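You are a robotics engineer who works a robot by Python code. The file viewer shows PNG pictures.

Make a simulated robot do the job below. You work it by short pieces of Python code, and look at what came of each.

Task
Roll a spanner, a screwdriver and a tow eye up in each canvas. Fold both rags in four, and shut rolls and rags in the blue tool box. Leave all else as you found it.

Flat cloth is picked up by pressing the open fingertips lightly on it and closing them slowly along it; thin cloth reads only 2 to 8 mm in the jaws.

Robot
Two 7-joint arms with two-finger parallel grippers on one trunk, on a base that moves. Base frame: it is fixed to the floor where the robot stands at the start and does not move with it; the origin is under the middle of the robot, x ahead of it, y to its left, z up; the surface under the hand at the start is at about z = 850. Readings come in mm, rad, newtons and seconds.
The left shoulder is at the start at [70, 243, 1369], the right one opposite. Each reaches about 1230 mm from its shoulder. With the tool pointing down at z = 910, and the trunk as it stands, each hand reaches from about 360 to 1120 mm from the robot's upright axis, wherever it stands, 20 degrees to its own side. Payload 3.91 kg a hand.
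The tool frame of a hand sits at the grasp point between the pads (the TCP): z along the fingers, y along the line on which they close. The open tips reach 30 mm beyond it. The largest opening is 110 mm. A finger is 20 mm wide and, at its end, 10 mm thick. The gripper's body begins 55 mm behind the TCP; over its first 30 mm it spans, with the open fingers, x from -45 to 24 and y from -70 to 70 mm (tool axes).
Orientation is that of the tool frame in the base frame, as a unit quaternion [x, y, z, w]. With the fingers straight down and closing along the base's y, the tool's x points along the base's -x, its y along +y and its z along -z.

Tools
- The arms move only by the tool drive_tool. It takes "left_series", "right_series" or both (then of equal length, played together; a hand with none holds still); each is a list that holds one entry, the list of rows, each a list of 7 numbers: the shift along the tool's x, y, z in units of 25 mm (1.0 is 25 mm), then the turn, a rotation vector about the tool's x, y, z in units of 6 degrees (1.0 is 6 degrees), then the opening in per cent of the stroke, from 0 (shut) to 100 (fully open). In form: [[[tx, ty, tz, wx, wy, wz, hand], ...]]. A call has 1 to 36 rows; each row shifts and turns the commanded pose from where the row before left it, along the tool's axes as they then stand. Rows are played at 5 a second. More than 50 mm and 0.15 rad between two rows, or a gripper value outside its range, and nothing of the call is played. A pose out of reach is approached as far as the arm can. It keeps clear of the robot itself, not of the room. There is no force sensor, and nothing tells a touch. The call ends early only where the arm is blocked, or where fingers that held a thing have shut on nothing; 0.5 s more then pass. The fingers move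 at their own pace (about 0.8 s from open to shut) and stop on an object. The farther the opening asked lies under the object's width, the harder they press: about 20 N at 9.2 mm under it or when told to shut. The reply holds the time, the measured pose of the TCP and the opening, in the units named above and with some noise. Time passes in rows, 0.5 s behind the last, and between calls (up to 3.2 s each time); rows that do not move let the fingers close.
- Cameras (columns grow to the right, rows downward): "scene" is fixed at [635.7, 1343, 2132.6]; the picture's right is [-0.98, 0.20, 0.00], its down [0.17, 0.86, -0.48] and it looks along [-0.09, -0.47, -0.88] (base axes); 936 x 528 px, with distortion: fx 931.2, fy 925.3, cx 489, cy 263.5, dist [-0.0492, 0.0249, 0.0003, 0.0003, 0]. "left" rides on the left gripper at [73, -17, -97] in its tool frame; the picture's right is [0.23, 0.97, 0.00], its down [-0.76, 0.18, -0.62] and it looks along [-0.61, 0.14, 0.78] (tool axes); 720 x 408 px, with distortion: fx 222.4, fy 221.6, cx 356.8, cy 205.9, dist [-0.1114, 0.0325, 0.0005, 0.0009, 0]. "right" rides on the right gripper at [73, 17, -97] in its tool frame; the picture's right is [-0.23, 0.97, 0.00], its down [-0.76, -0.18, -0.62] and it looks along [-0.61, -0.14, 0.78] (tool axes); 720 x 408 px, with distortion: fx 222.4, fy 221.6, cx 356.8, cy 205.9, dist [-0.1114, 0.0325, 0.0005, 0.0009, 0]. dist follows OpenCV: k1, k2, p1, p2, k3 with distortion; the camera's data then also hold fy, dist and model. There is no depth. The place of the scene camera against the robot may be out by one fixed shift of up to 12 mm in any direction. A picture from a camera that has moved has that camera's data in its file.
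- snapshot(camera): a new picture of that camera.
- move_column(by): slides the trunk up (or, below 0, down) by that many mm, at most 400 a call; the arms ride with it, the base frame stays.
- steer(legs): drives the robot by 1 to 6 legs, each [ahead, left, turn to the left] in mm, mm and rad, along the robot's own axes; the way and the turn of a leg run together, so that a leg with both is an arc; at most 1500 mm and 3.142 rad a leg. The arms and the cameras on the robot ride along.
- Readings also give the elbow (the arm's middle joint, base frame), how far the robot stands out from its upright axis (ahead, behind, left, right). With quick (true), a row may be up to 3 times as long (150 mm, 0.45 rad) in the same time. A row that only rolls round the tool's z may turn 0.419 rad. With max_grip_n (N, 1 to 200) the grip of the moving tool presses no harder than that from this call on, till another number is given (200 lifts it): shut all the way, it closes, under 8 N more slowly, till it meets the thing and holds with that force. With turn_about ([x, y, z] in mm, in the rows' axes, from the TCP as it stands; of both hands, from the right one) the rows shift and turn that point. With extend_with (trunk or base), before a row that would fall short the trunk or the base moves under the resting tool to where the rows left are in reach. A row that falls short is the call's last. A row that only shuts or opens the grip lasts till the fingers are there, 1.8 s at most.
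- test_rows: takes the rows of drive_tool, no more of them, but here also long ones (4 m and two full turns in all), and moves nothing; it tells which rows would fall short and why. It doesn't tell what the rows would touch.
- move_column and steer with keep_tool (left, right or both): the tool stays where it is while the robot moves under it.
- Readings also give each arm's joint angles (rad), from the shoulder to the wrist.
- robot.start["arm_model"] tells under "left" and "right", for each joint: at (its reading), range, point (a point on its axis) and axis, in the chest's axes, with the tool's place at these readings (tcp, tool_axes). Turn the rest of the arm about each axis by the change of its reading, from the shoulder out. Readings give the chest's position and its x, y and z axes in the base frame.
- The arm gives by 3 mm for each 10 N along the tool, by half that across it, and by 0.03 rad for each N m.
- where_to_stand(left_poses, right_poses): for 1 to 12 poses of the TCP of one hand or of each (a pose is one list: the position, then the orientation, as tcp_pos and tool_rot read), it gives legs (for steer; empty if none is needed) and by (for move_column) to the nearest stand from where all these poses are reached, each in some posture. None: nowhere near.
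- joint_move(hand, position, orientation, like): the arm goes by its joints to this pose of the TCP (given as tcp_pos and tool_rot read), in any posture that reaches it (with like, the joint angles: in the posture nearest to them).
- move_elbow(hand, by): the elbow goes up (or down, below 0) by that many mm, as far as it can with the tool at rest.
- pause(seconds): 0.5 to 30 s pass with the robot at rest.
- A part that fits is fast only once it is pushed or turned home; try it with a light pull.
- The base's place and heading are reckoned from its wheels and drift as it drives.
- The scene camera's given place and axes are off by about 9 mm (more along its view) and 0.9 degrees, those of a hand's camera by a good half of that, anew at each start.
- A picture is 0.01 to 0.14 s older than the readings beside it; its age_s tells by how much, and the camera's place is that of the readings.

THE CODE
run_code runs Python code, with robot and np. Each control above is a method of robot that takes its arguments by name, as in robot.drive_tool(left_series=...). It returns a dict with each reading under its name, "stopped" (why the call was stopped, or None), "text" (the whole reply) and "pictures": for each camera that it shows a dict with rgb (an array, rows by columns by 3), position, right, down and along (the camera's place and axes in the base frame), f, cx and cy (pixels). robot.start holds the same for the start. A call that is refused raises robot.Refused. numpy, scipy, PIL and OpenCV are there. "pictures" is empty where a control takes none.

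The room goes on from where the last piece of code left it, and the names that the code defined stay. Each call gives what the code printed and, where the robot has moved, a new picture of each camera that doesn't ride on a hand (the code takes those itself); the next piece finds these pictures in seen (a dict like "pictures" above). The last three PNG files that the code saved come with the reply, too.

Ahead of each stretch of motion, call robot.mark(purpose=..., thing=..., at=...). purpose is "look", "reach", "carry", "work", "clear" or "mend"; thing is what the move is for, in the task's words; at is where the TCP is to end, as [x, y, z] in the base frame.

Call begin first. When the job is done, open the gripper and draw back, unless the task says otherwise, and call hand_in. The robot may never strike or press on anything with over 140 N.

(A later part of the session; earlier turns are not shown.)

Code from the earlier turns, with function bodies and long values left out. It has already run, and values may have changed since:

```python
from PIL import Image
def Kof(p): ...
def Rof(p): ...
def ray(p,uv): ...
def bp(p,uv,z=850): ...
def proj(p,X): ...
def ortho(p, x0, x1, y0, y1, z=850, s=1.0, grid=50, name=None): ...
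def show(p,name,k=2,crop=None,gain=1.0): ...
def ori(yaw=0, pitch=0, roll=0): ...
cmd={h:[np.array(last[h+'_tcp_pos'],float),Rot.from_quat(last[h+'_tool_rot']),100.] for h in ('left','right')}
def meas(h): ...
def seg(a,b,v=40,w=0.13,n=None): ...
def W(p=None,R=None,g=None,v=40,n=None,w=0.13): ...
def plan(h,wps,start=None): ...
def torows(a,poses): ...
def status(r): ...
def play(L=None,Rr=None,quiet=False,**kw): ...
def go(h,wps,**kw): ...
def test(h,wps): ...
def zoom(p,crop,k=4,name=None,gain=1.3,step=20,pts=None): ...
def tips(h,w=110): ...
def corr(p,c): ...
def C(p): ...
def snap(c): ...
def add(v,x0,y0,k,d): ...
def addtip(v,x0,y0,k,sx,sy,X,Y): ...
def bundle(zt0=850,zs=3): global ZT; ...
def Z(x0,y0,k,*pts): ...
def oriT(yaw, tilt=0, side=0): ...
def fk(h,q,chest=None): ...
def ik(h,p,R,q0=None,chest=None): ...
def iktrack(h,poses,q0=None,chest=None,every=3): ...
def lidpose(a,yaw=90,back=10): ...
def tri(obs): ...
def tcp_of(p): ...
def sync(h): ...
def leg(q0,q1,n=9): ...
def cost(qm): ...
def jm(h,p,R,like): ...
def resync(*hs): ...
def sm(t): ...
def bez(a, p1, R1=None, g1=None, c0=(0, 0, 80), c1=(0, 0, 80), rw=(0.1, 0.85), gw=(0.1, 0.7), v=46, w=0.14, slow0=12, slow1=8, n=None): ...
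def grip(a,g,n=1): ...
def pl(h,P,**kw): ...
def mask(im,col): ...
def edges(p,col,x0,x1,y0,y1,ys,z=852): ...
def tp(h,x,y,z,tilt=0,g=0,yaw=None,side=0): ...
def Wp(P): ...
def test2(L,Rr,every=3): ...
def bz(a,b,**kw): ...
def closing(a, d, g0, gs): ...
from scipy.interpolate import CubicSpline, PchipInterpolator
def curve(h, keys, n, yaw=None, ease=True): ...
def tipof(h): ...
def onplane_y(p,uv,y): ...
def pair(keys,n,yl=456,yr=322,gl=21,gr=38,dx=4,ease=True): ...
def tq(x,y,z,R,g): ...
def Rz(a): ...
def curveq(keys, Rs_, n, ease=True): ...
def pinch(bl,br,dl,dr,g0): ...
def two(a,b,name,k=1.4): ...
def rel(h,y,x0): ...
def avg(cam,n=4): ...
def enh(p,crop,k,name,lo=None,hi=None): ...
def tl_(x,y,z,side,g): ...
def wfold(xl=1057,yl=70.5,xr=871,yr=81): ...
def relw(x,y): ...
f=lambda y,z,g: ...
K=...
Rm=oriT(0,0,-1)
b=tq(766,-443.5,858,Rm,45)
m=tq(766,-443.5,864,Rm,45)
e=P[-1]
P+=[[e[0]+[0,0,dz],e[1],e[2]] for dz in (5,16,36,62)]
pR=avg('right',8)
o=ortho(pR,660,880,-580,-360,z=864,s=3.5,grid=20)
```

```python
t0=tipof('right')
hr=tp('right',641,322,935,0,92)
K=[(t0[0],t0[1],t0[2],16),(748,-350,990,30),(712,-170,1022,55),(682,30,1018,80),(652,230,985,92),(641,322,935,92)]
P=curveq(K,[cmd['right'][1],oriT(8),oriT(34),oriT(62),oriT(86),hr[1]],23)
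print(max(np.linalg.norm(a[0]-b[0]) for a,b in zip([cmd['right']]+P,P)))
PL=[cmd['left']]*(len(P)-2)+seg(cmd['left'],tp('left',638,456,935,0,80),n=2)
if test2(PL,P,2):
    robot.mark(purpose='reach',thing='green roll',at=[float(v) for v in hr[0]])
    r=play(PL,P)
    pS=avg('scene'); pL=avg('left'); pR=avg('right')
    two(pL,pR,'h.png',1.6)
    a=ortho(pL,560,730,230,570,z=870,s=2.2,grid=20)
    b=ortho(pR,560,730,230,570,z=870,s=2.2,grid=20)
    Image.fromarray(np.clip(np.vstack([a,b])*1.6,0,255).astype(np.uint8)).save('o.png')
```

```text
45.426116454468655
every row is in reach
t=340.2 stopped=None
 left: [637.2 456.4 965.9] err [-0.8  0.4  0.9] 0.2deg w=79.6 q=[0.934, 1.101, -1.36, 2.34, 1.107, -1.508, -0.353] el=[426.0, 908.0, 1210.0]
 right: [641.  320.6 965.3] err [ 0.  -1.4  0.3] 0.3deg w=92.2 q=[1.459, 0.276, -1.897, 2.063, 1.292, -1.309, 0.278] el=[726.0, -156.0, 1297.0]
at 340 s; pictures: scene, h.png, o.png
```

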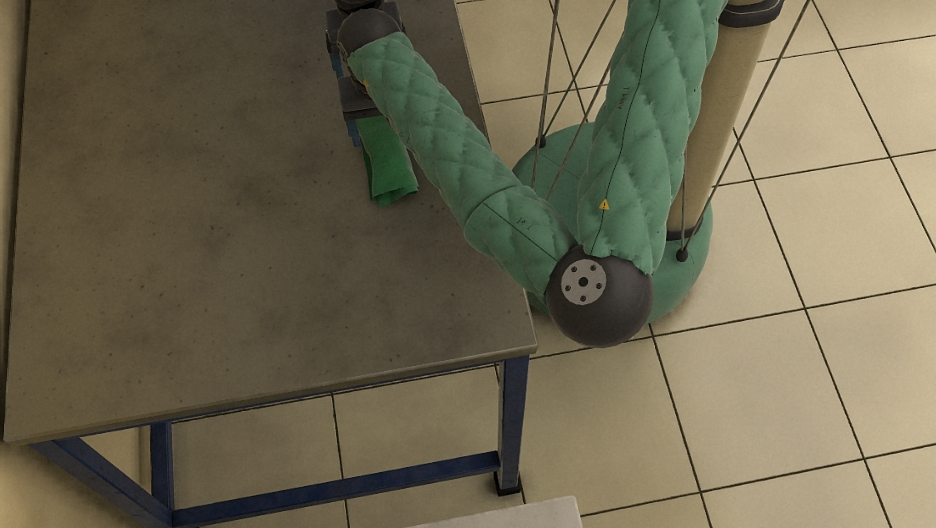

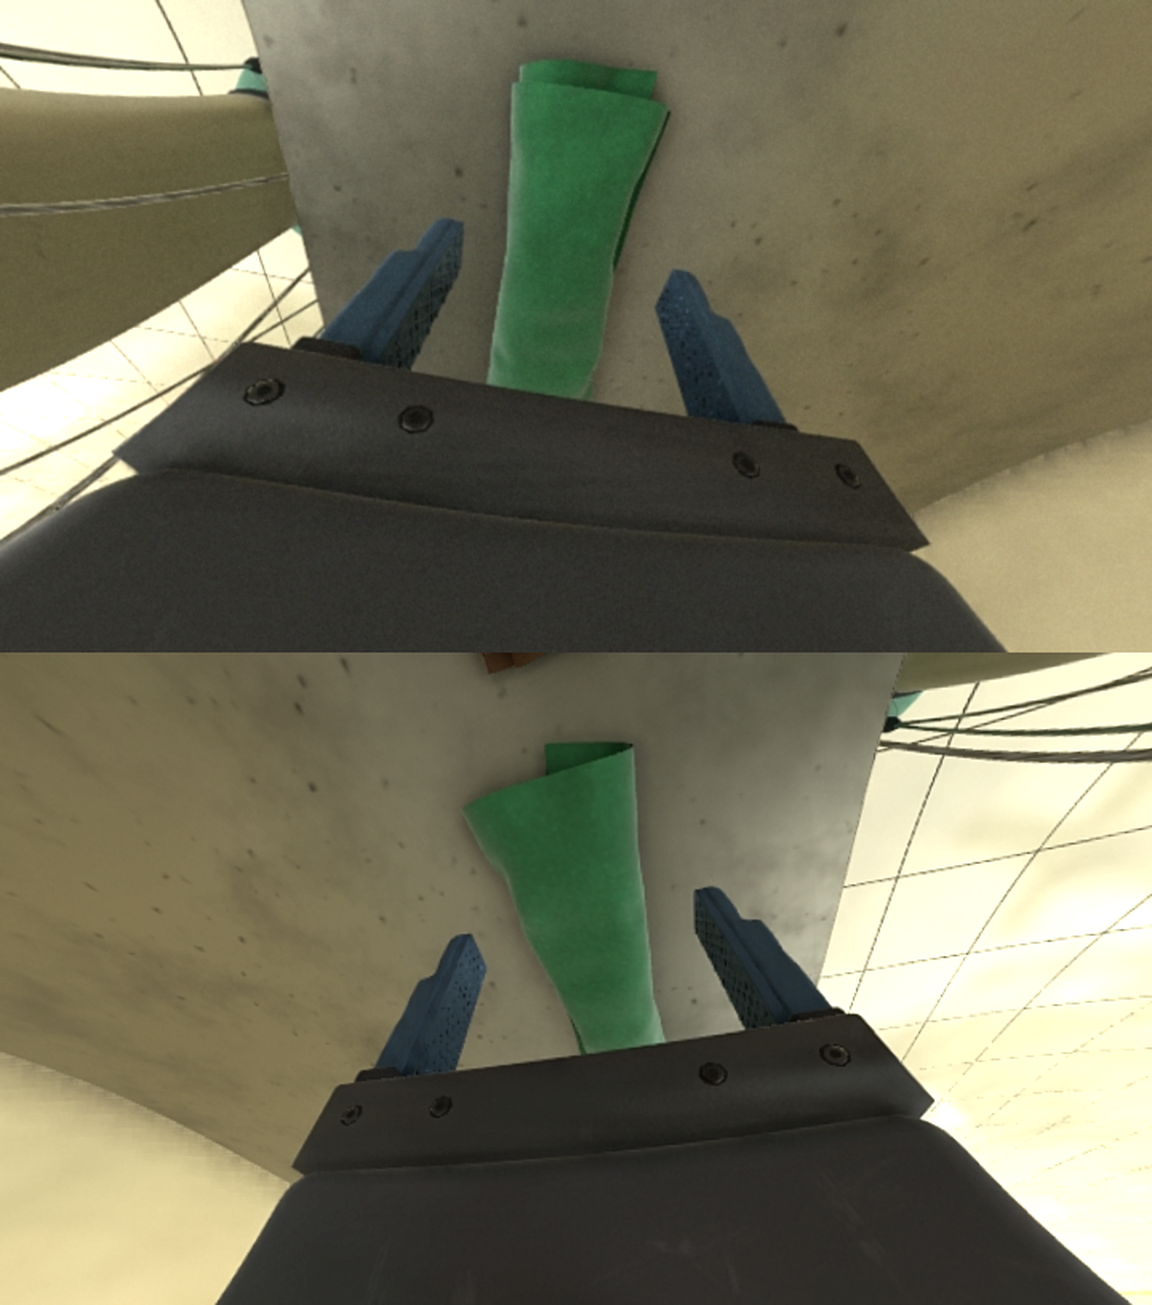

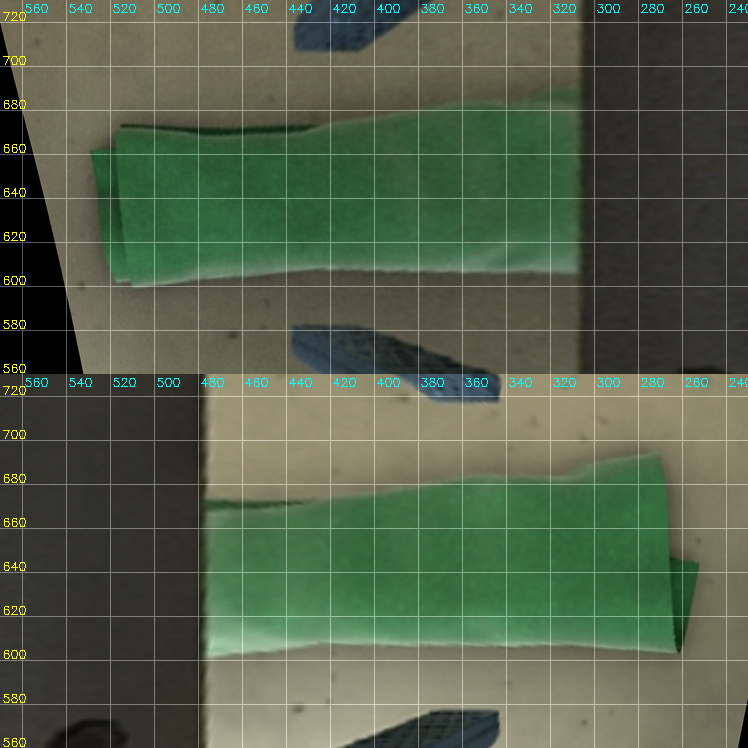

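```python
bl=tp('left',637.5,456,854.5,0,80); br=tp('right',644,322,854.8,0,92)
PL=bz(cmd['left'],bl,c0=(0,0,-20),c1=(0,0,30),n=6); PR=bz(cmd['right'],br,c0=(3,0,-20),c1=(0,0,30),n=6)
for gl,gr in zip([66,52,40,30,21,21,21],[80,68,56,46,38,38,38]):
    PL.append([bl[0],bl[1],gl/1.1]); PR.append([br[0],br[1],gr/1.1])
robot.mark(purpose='reach',thing='green roll',at=[float(v) for v in bl[0]])
r=play(PL,PR,max_grip_n=20)
pL=avg('left'); pR=avg('right')
two(pL,pR,'h.png',1.6)
```

```text
t=349.3 stopped=None
 left: [636.6 456.2 886.3] err [-0.9  0.2  1.8] 0.3deg w=29.0 q=[0.84, 1.068, -1.407, 2.255, 0.984, -1.415, -0.368] el=[420.0, 899.0, 1177.0]
 right: [643.3 321.4 885.2] err [-0.7 -0.6  0.4] 0.2deg w=47.9 q=[1.377, 0.253, -1.97, 1.977, 1.196, -1.251, 0.257] el=[720.0, -144.0, 1251.0]
at 349 s; pictures: scene, h.png
```

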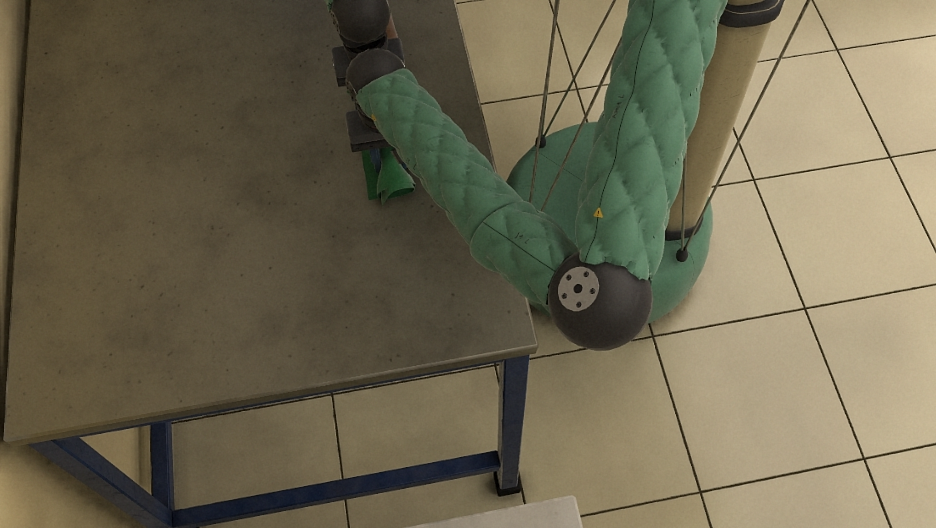

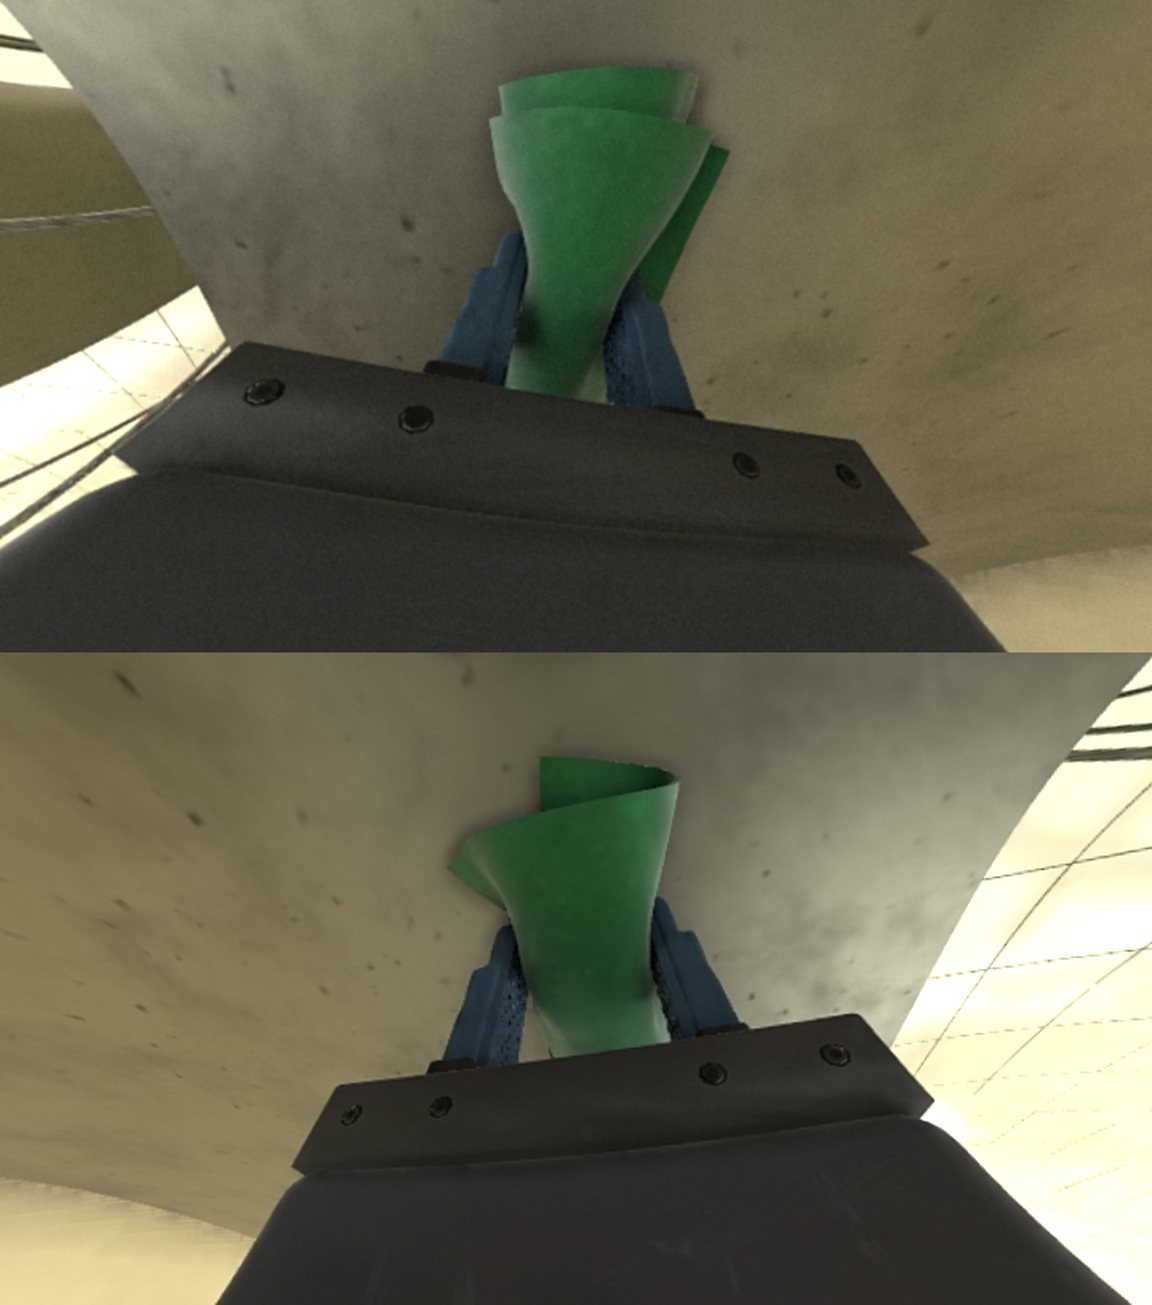

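```python
def pairq(keys,n,dy,dx,gl,gr,ease=True):
    # keys: x,y,z,tilt of the left fingertip centre; the right hand keeps its place on the roll
    K=np.array(keys,float); d=np.linalg.norm(np.diff(K[:,:3],axis=0),axis=1)**0.7+1; t=np.r_[0,np.cumsum(d)]; t/=t[-1]
    f=PchipInterpolator(t,K) if False else CubicSpline(t,K[:,:3],bc_type='natural'); g=PchipInterpolator(t,K[:,3])
    u=np.linspace(0,1,n+1)[1:]
    if ease: u=0.6*u+0.4*sm(u)
    A=[];B=[]
    for s in u:
        p=f(s); a=float(g(s)); c,sn=np.cos(np.radians(a)),np.sin(np.radians(a))
        A.append(tp('left',*p,a,gl)); B.append(tp('right',p[0]+dx*c,p[1]+dy,p[2]+0.3+dx*sn,a,gr))
    return A,B
K=[(637.5,456,854.5,0),(648,454,912,10),(688,418,990,22),(745,250,1056,28),(770,10,1068,31),(780,-152,1058,34),(790,-193,1000,37),(796,-196,940,39)]
A,B=pairq(K,36,-134,6.5,20,38)
tips=np.array([a[0]+a[1].apply([0,0,30]) for a in A]); print(np.round(tips[::2])); print(np.round(np.linalg.norm(np.diff(tips,axis=0),axis=1)))
K2=[(796,-196,940,39),(788,-196,908,33),(776,-196,884,22),(765,-196,869,10),(757,-196,862,0)]
A2,B2=pairq(K2,9,-134,6.5,20,38)
test2(A+A2,B+B2,2)
```

```text
[[ 639.  456.  866.]
 [ 643.  456.  892.]
 [ 652.  452.  923.]
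 [ 668.  441.  957.]
 [ 689.  416.  992.]
 [ 710.  375. 1020.]
 [ 729.  319. 1042.]
 [ 744.  254. 1055.]
 [ 756.  185. 1062.]
 [ 763.  116. 1065.]
 [ 768.   46. 1066.]
 [ 771.  -22. 1070.]
 [ 774.  -86. 1072.]
 [ 778. -137. 1065.]
 [ 783. -172. 1042.]
 [ 789. -190. 1010.]
 [ 792. -196.  979.]
 [ 795. -197.  952.]]
[13. 14. 15. 17. 19. 21. 23. 24. 26. 28. 31. 32. 34. 35. 35. 35. 35. 35. 35. 35. 35. 34. 33. 31. 28. 24. 22. 20. 19. 18. 17. 15. 14. 13. 12.]
every row is in reach
at 349 s; pictures: scene
```

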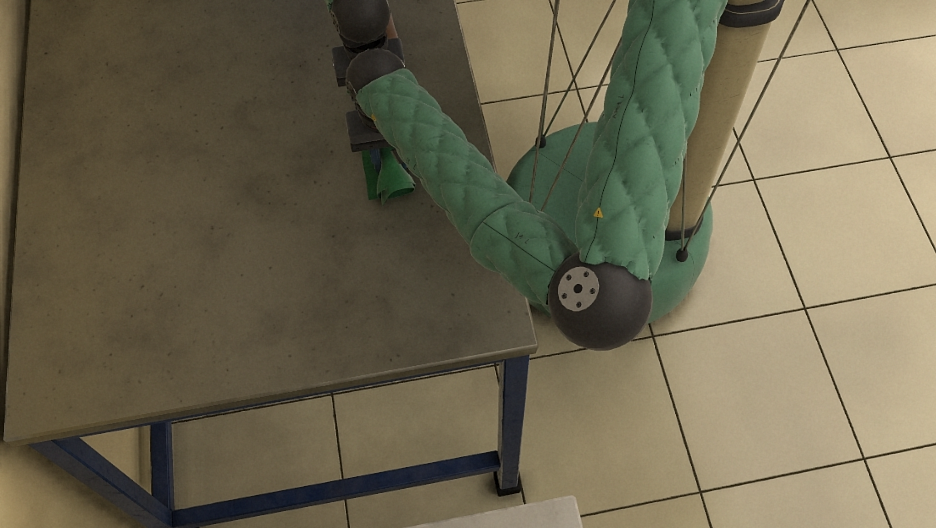

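```python
robot.mark(purpose='carry',thing='green roll',at=[757,-196,892])
r=play(A[:7],B[:7])
pS=avg('scene'); pL=avg('left'); pR=avg('right')
two(pL,pR,'h.png',1.5)
zoom(pS,(290,60,450,220),5,'zs.png',1.7)
```

```text
t=351.9 stopped=None
 left: [657.9 439.  987. ] err [-1.2 -1.7  1. ] 0.2deg w=26.3 q=[0.915, 1.098, -1.358, 2.423, 0.787, -1.457, -0.248] el=[424.0, 907.0, 1205.0]
 right: [664.4 305.1 988.6] err [-0.9 -1.6  0.3] 0.3deg w=47.5 q=[1.525, 0.272, -1.951, 2.15, 1.014, -1.393, 0.428] el=[729.0, -154.0, 1332.0]
at 352 s; pictures: scene, h.png, zs.png
```

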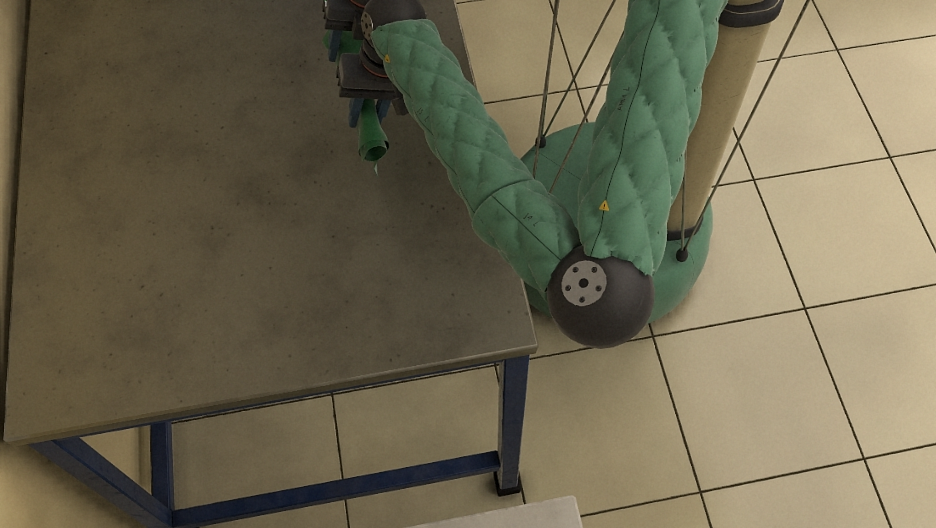

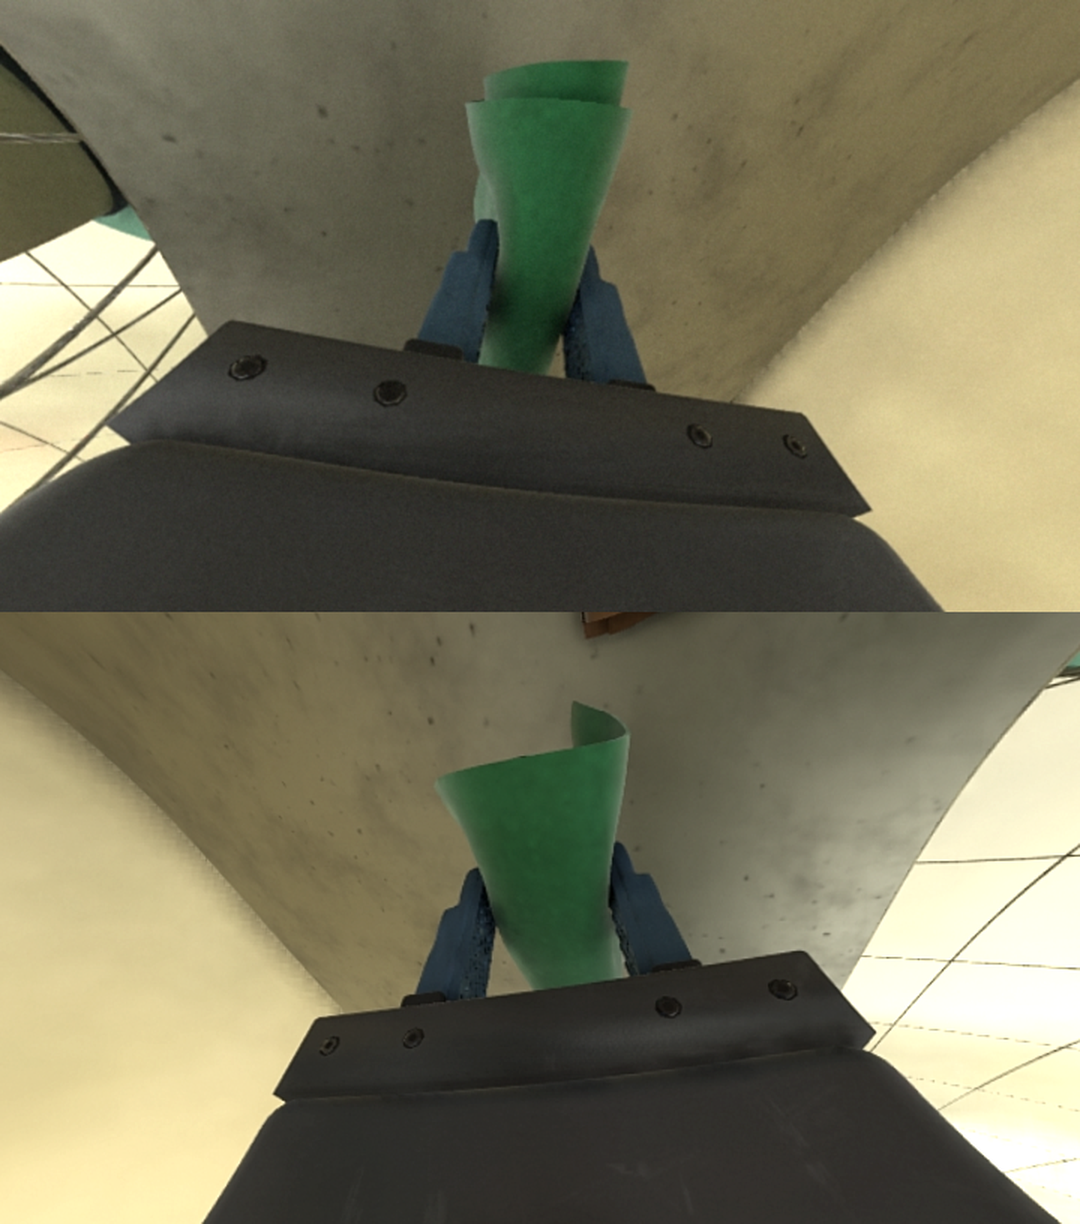

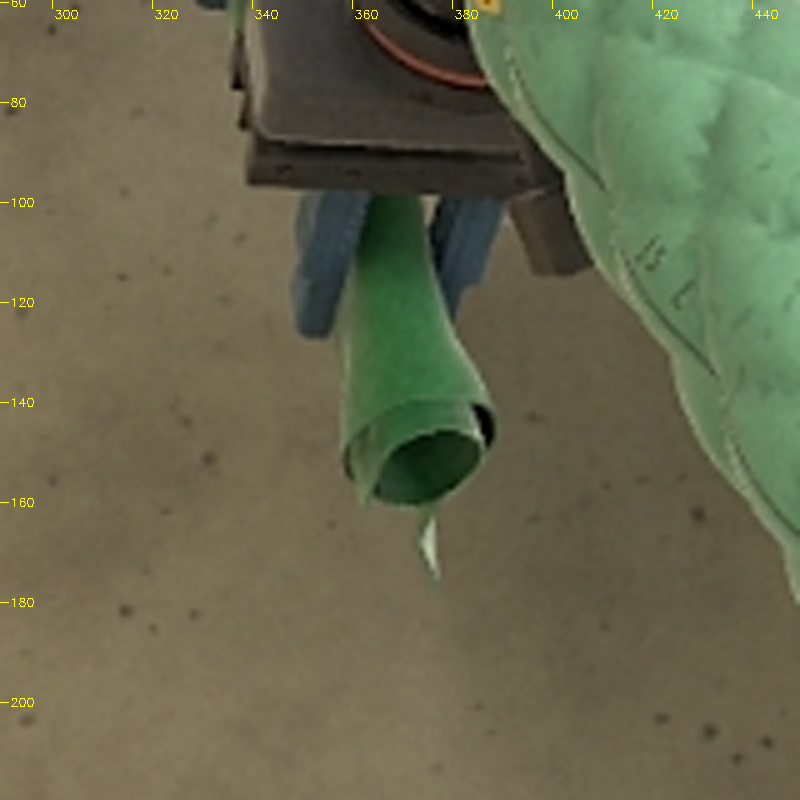

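```python
for z in (880,895,910,925): print(bp(pS,(377,175),z))
print(tipof('left'))
A_=[[a[0],a[1],17/1.1] for a in A[7:]]
r=play(A_,B[7:])
pL=avg('left'); pR=avg('right')
two(pL,pR,'h.png',1.6)
```

```text
[[660.  485.4 880. ]]
[[659.8 495.7 895. ]]
[[659.6 506.1 910. ]]
[[659.4 516.4 925. ]]
[668.2 440.7 957.5]
t=359.2 stopped=None
 left: [ 777.  -196.8  964.6] err [-0.1 -0.8  1.3] 0.1deg w=25.9 q=[1.134, -0.18, -1.637, 1.496, 0.457, -1.63, 0.108] el=[675.0, 310.0, 1143.0]
 right: [ 782.7 -330.7  968. ] err [ 0.5 -0.7  0.3] 0.3deg w=47.2 q=[1.667, 1.466, -2.194, 2.093, 0.595, -0.679, -0.422] el=[289.0, -578.0, 1354.0]
at 360 s; pictures: scene, h.png
```

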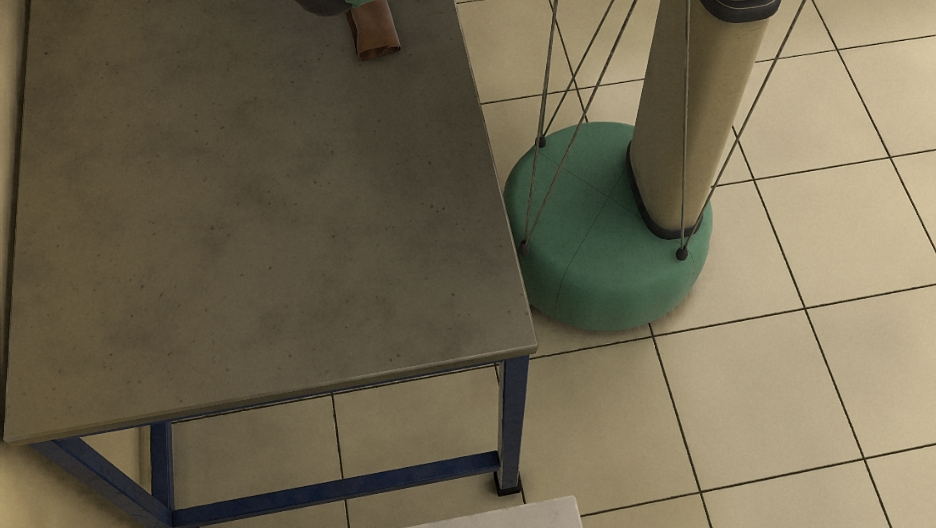

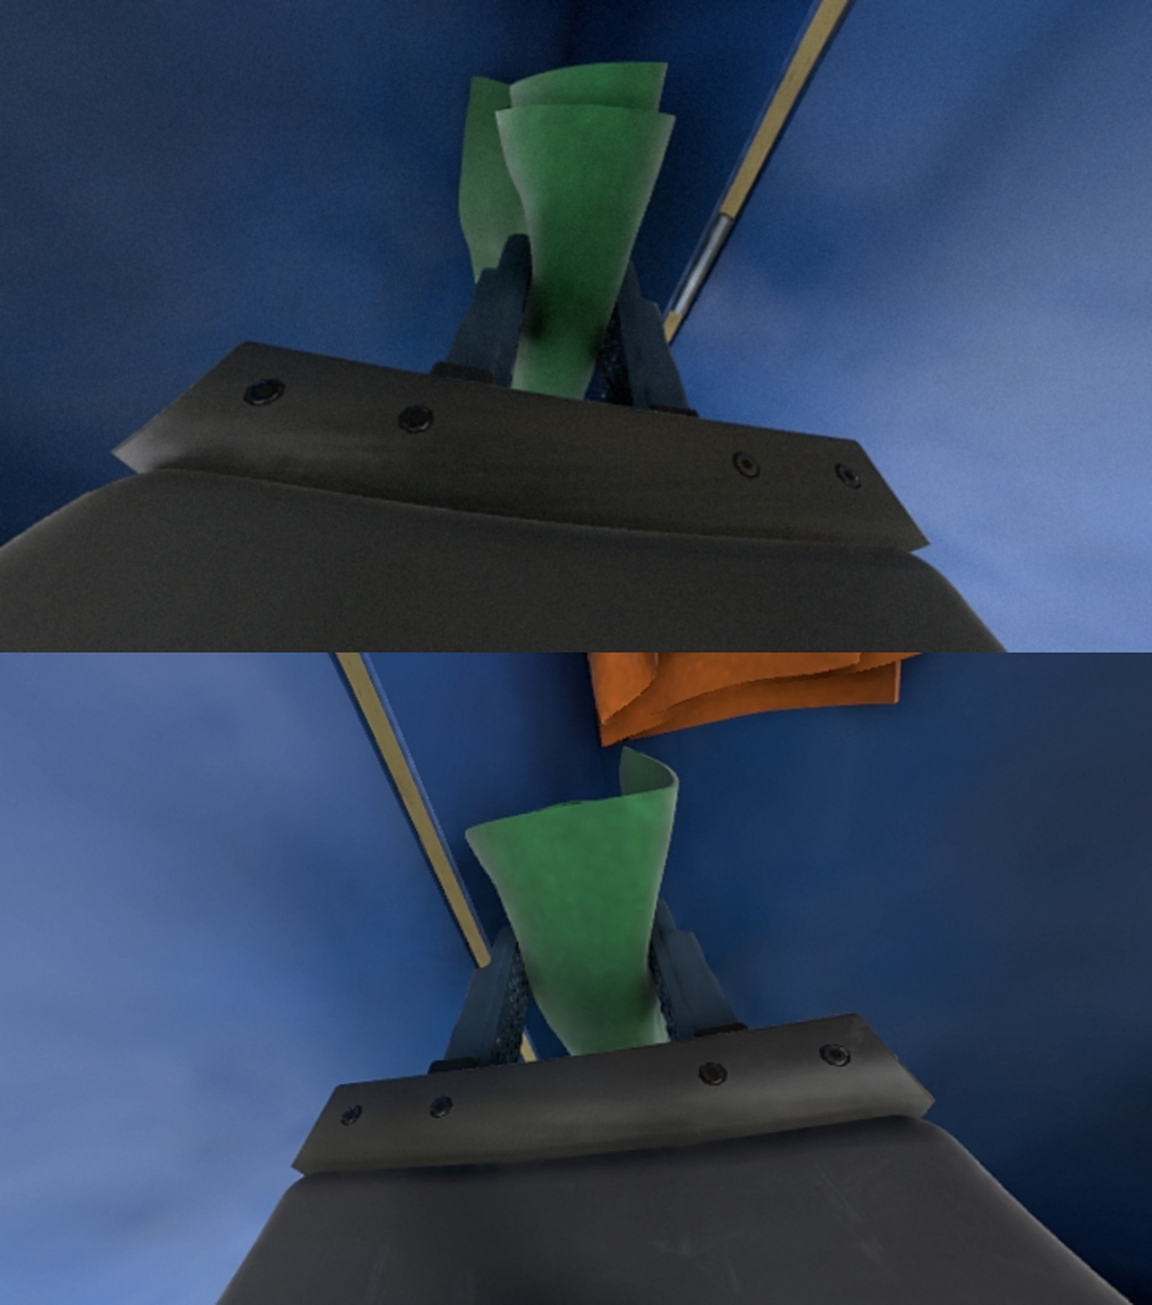

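```python
K2=[(796,-196,940,39),(800,-196,914,39),(791,-196,897,36),(775,-196,882,27),(760,-196,870,13),(749,-196,862,0)]
A2,B2=pairq(K2,12,-134,6.5,17,38)
if test2(A2,B2,2):
    r=play(A2,B2)
    pL=avg('left'); pR=avg('right')
    two(pL,pR,'h.png',1.6)
```

```text
every row is in reach
STOPPED t: 363.3
left_tcp_pos: [748.9, -196.7, 896.7]
left_tool_rot: [0.706, 0.708, 0.014, 0.014]
left_gripper_width: 25.9
left_joint angles: [0.997, -0.194, -1.456, 1.311, 0.92, -1.614, -0.119]
left_elbow: [642.0, 303.0, 1088.0]
right_tcp_pos: [757.0, -330.3, 894.6]
right_tool_rot: [0.708, -0.706, 0.015, -0.017]
right_gripper_width: 37.6
right_joint angles: [1.576, 1.299, -2.133, 1.897, 1.333, -1.007, -0.899]
right_elbow: [377.0, -555.0, 1350.0]
left joints allow a turn about the tool's z of: [2.967, -1.92]
right joints allow a turn about the tool's z of: [3.84, -2.094]
trunk travel left (down, up): [-814.0, 126.0]
robot x, y, heading: [128.7, 196.0, -0.001]
stands out: [690.0, 270.0, 310.0, 850.0]
chest position: [141.3, 190.3, 1368.0]
chest axes: [[1.0, 0.002, -0.0085], [-0.0019, 1.0, 0.0065], [0.0085, -0.0065, 0.9999]]
stopped in row 12 (right hand): the held thing left the tool; the commanded pose is now the measured one
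t=363.3 stopped=stopped in row 12 (right hand): the held thing left the tool; the commanded pose is now the measured one
 left: [ 748.9 -196.7  896.7] err [-0.1 -0.7  4.7] 2.3deg w=25.9 q=[0.997, -0.194, -1.456, 1.311, 0.92, -1.614, -0.119] el=[642.0, 303.0, 1088.0]
 right: [ 757.  -330.3  894.6] err [ 1.5 -0.3  2.3] 2.6deg w=37.6 q=[1.576, 1.299, -2.133, 1.897, 1.333, -1.007, -0.899] el=[377.0, -555.0, 1350.0]
at 363 s; pictures: scene, h.png
```

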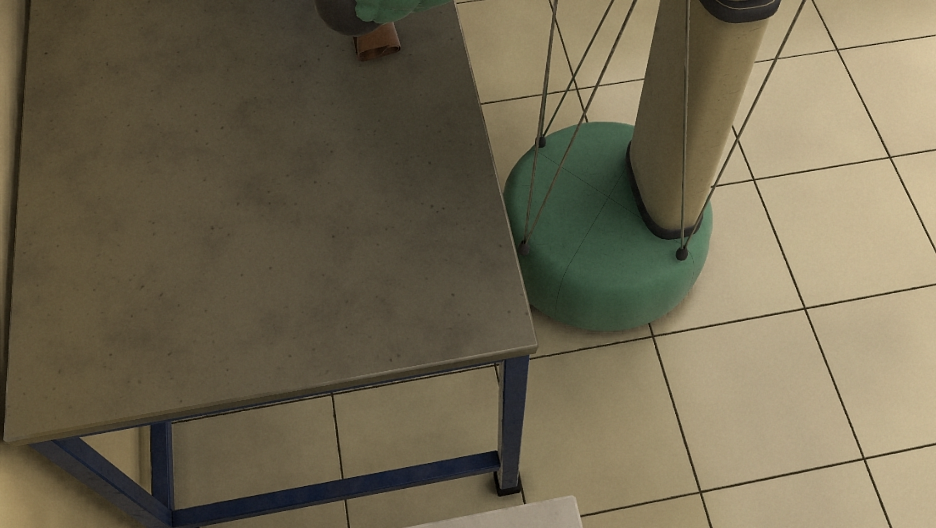

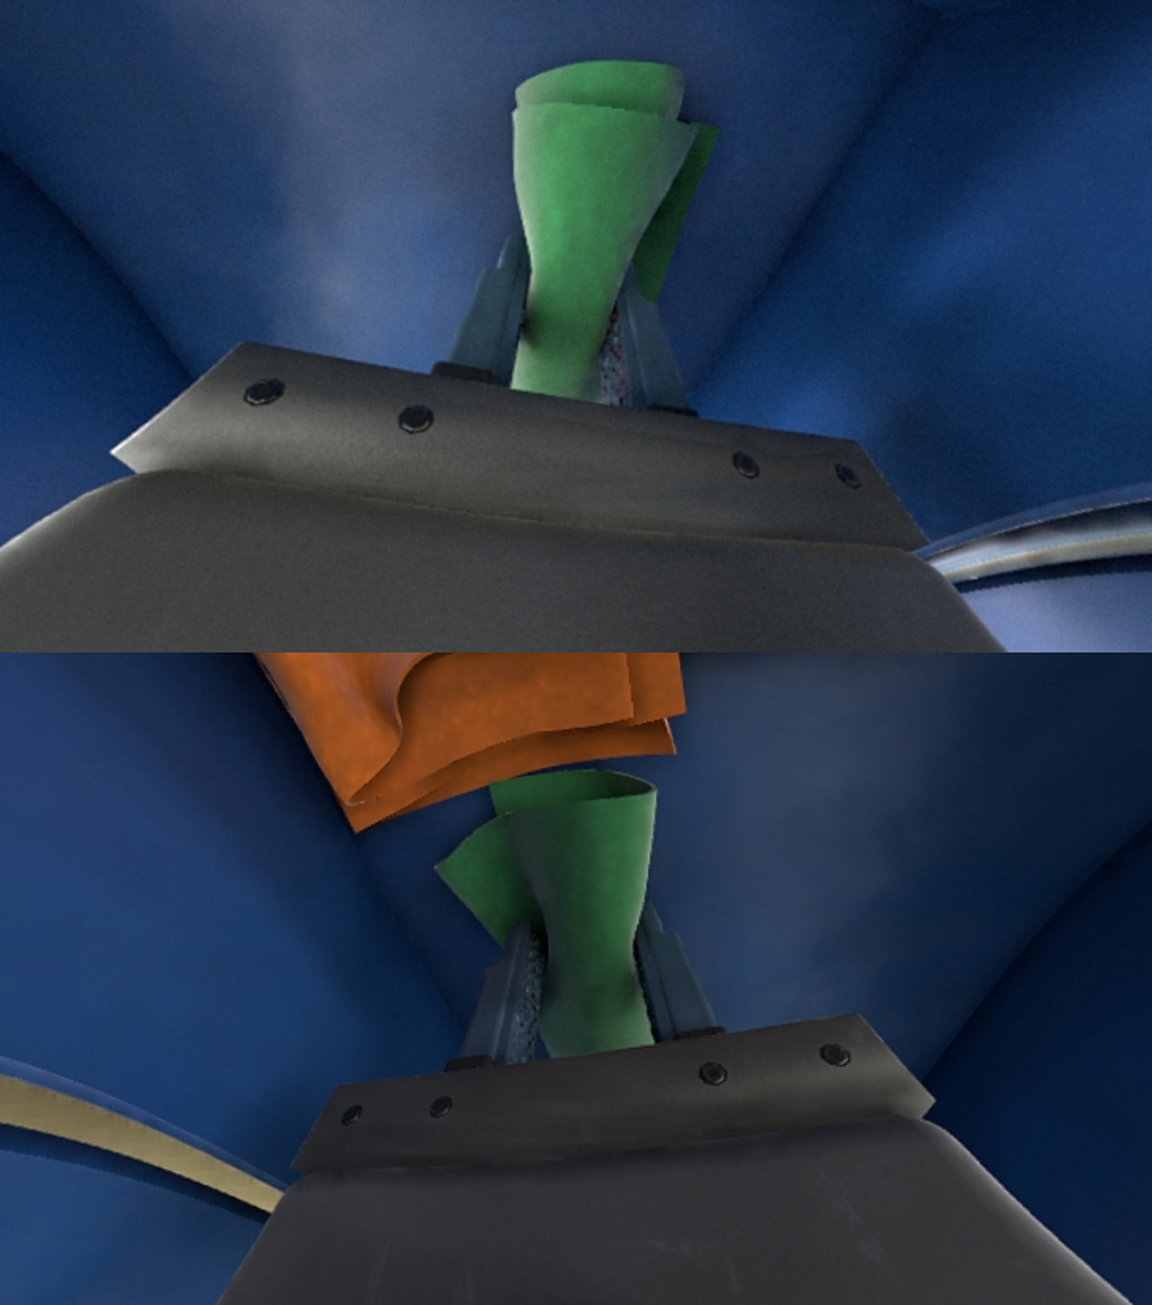

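```python
tl=tipof('left'); tr=tipof('right'); print(tl,tr)
A=[tp('left',750,-196,tl[2]+dz,t,g) for dz,t,g in [(0,2,34),(1,2,50),(2,1,66),(3,1,76),(12,0,78),(30,0,78),(54,0,78),(76,0,78)]]
B=[tp('right',757.5,-330,tr[2]+dz,t,g) for dz,t,g in [(0.5,2,50),(2,2,64),(4,1,78),(6,1,88),(14,0,90),(32,0,90),(56,0,90),(78,0,90)]]
robot.mark(purpose='clear',thing='green roll',at=[float(v) for v in A[-1][0]])
r=play(A,B)
pL=avg('left'); pR=avg('right')
two(pL,pR,'h.png',1.6)
a=ortho(pL,660,860,-430,-80,z=875,s=2.2,grid=20)
b=ortho(pR,660,860,-430,-80,z=875,s=2.2,grid=20)
Image.fromarray(np.clip(np.vstack([a,b])*1.8,0,255).astype(np.uint8)).save('o.png')
```

```text
[ 750.1 -196.7  866.7] [ 758.4 -330.2  864.6]
t=365.6 stopped=None
 left: [ 750.5 -195.8  972.4] err [ 0.5  0.2 -0.3] 0.2deg w=78.7 q=[1.047, -0.197, -1.379, 1.365, 0.991, -1.721, -0.106] el=[656.0, 301.0, 1113.0]
 right: [ 757.6 -330.   972.7] err [0.1 0.  0.1] 0.3deg w=88.4 q=[1.649, 1.351, -2.054, 1.951, 1.421, -1.182, -0.942] el=[352.0, -563.0, 1363.0]
at 366 s; pictures: scene, h.png, o.png
```

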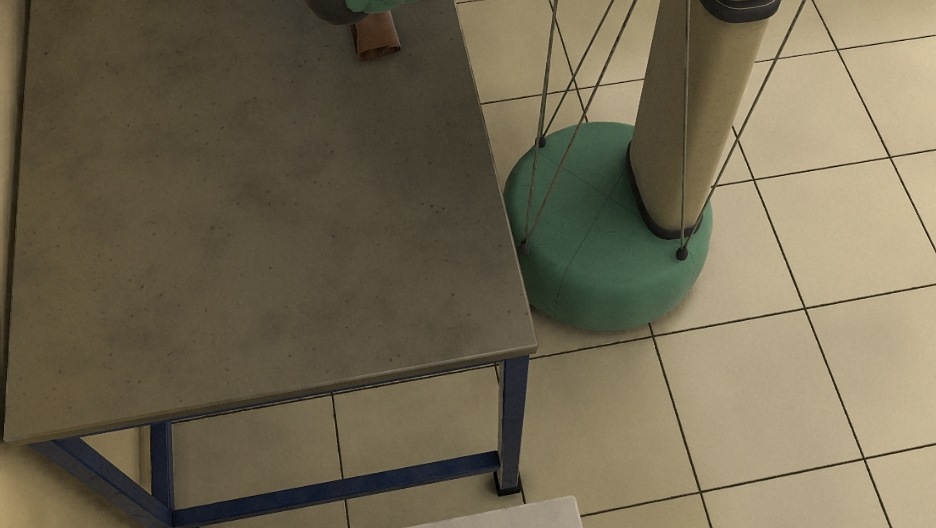

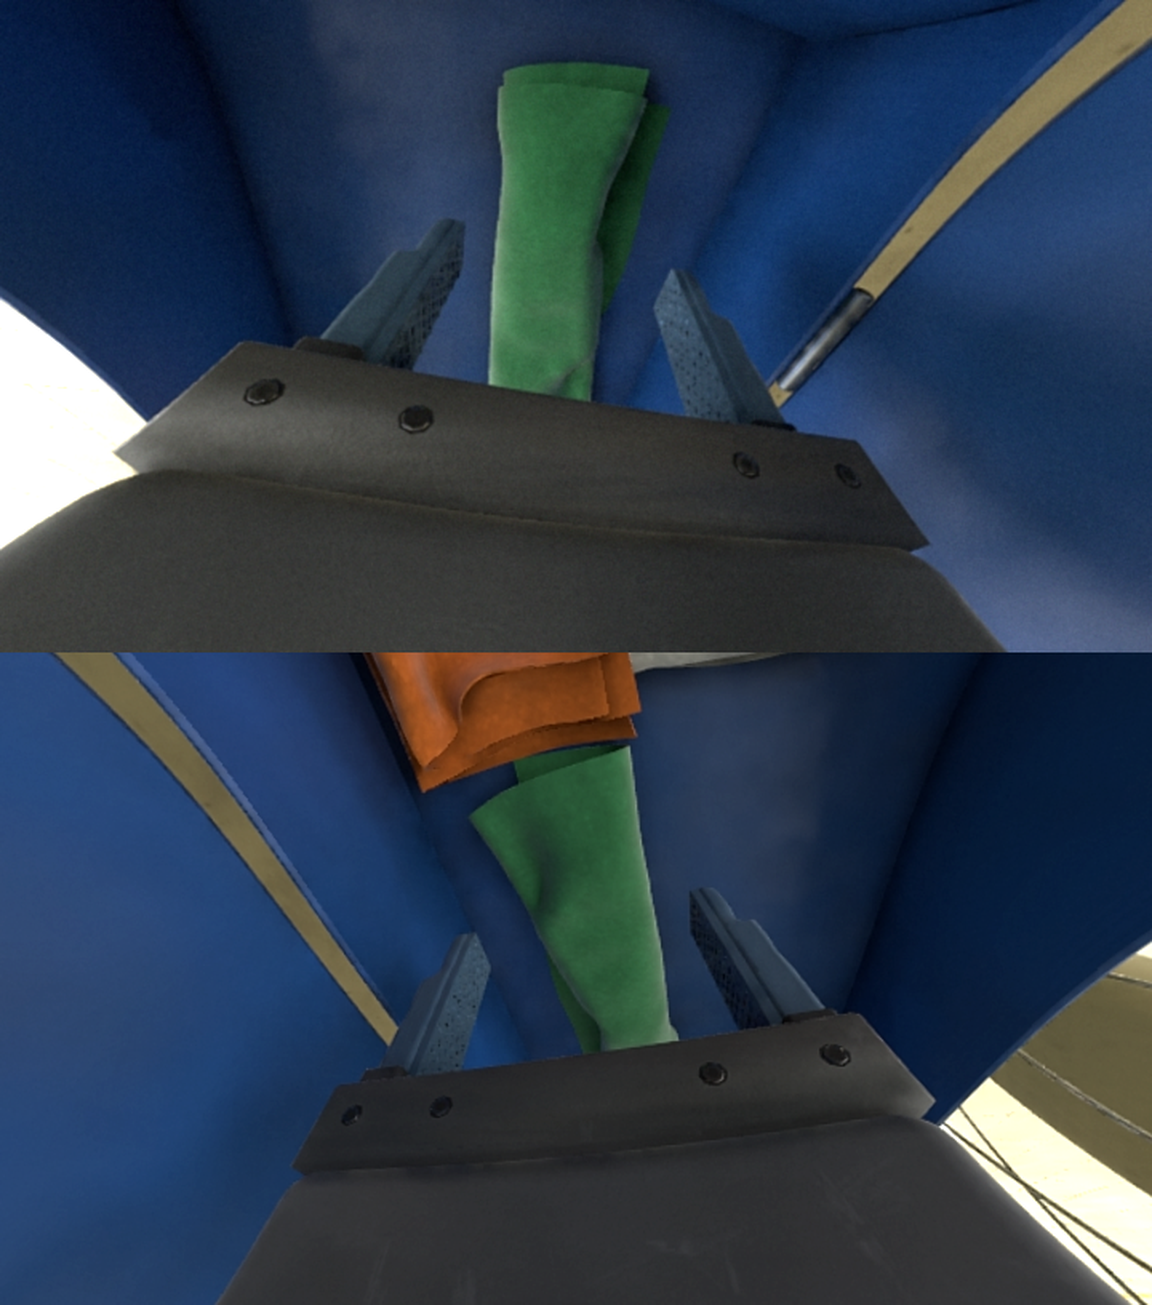

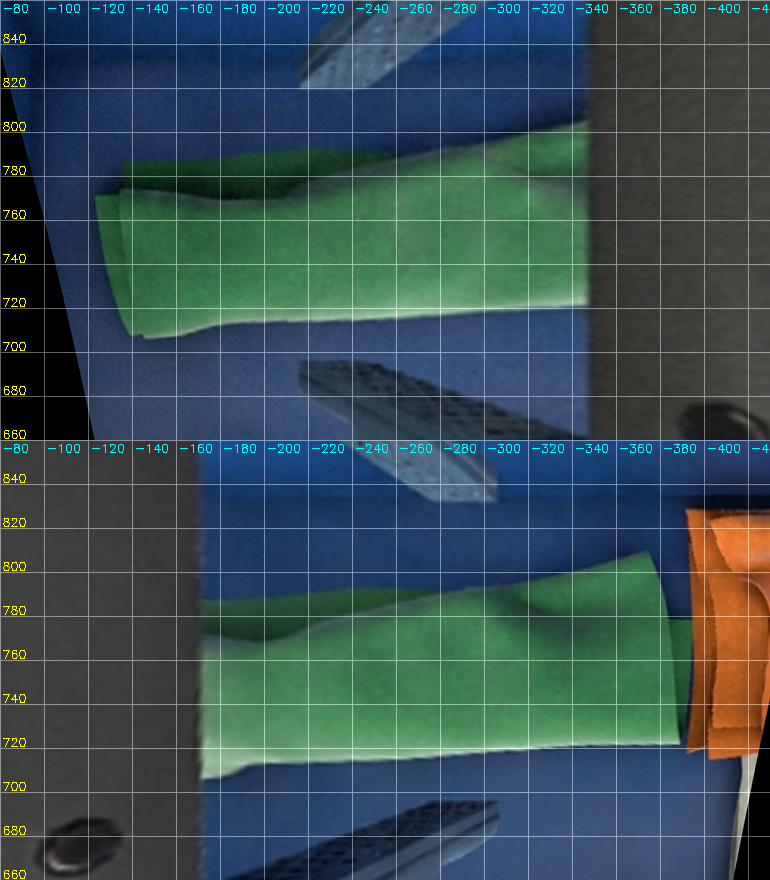

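```python
tl=tipof('left'); tr=tipof('right')
KL=[(tl[0],tl[1],tl[2],78),(738,-160,1000,78),(700,-30,1018,80),(655,105,1005,84),(628,152,935,84)]
KR=[(tr[0],tr[1],tr[2],90),(746,-294,1000,90),(712,-162,1018,92),(668,-25,1005,96),(638,20,935,96)]
A=curveq(KL,[oriT(-90)]*5,15); B=curveq(KR,[oriT(90)]*5,15)
print(np.round([(b[0]-[0,0,30]) for b in B]))
if test2(A,B,2):
    robot.mark(purpose='reach',thing='brown roll',at=[float(v) for v in A[-1][0]])
    r=play(A,B)
    pS=avg('scene'); pL=avg('left'); pR=avg('right')
    two(pL,pR,'h.png',1.6)
    a=ortho(pL,550,720,-90,260,z=870,s=2.2,grid=20)
    b=ortho(pR,550,720,-90,260,z=870,s=2.2,grid=20)
    Image.fromarray(np.clip(np.vstack([a,b])*1.8,0,255).astype(np.uint8)).save('o.png')
```

```text
[[ 755. -323.  959.]
 [ 752. -314.  977.]
 [ 748. -300.  995.]
 [ 742. -279. 1008.]
 [ 734. -249. 1015.]
 [ 725. -212. 1017.]
 [ 714. -171. 1018.]
 [ 703. -130. 1019.]
 [ 692.  -90. 1020.]
 [ 680.  -56. 1016.]
 [ 670.  -29. 1007.]
 [ 660.  -10.  991.]
 [ 651.    3.  972.]
 [ 644.   13.  952.]
 [ 638.   20.  935.]]
every row is in reach
t=369.8 stopped=None
 left: [627.2 152.2 964. ] err [-0.8  0.2 -1. ] 0.2deg w=84.6 q=[1.051, 0.468, -1.513, 2.178, 1.077, -1.679, 0.101] el=[633.0, 653.0, 1121.0]
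 right: [638.3  19.6 965. ] err [ 0.3 -0.4  0. ] 0.2deg w=95.4 q=[1.552, 0.887, -2.058, 2.332, 1.187, -1.225, -0.051] el=[568.0, -441.0, 1343.1]
at 370 s; pictures: scene, h.png, o.png
```

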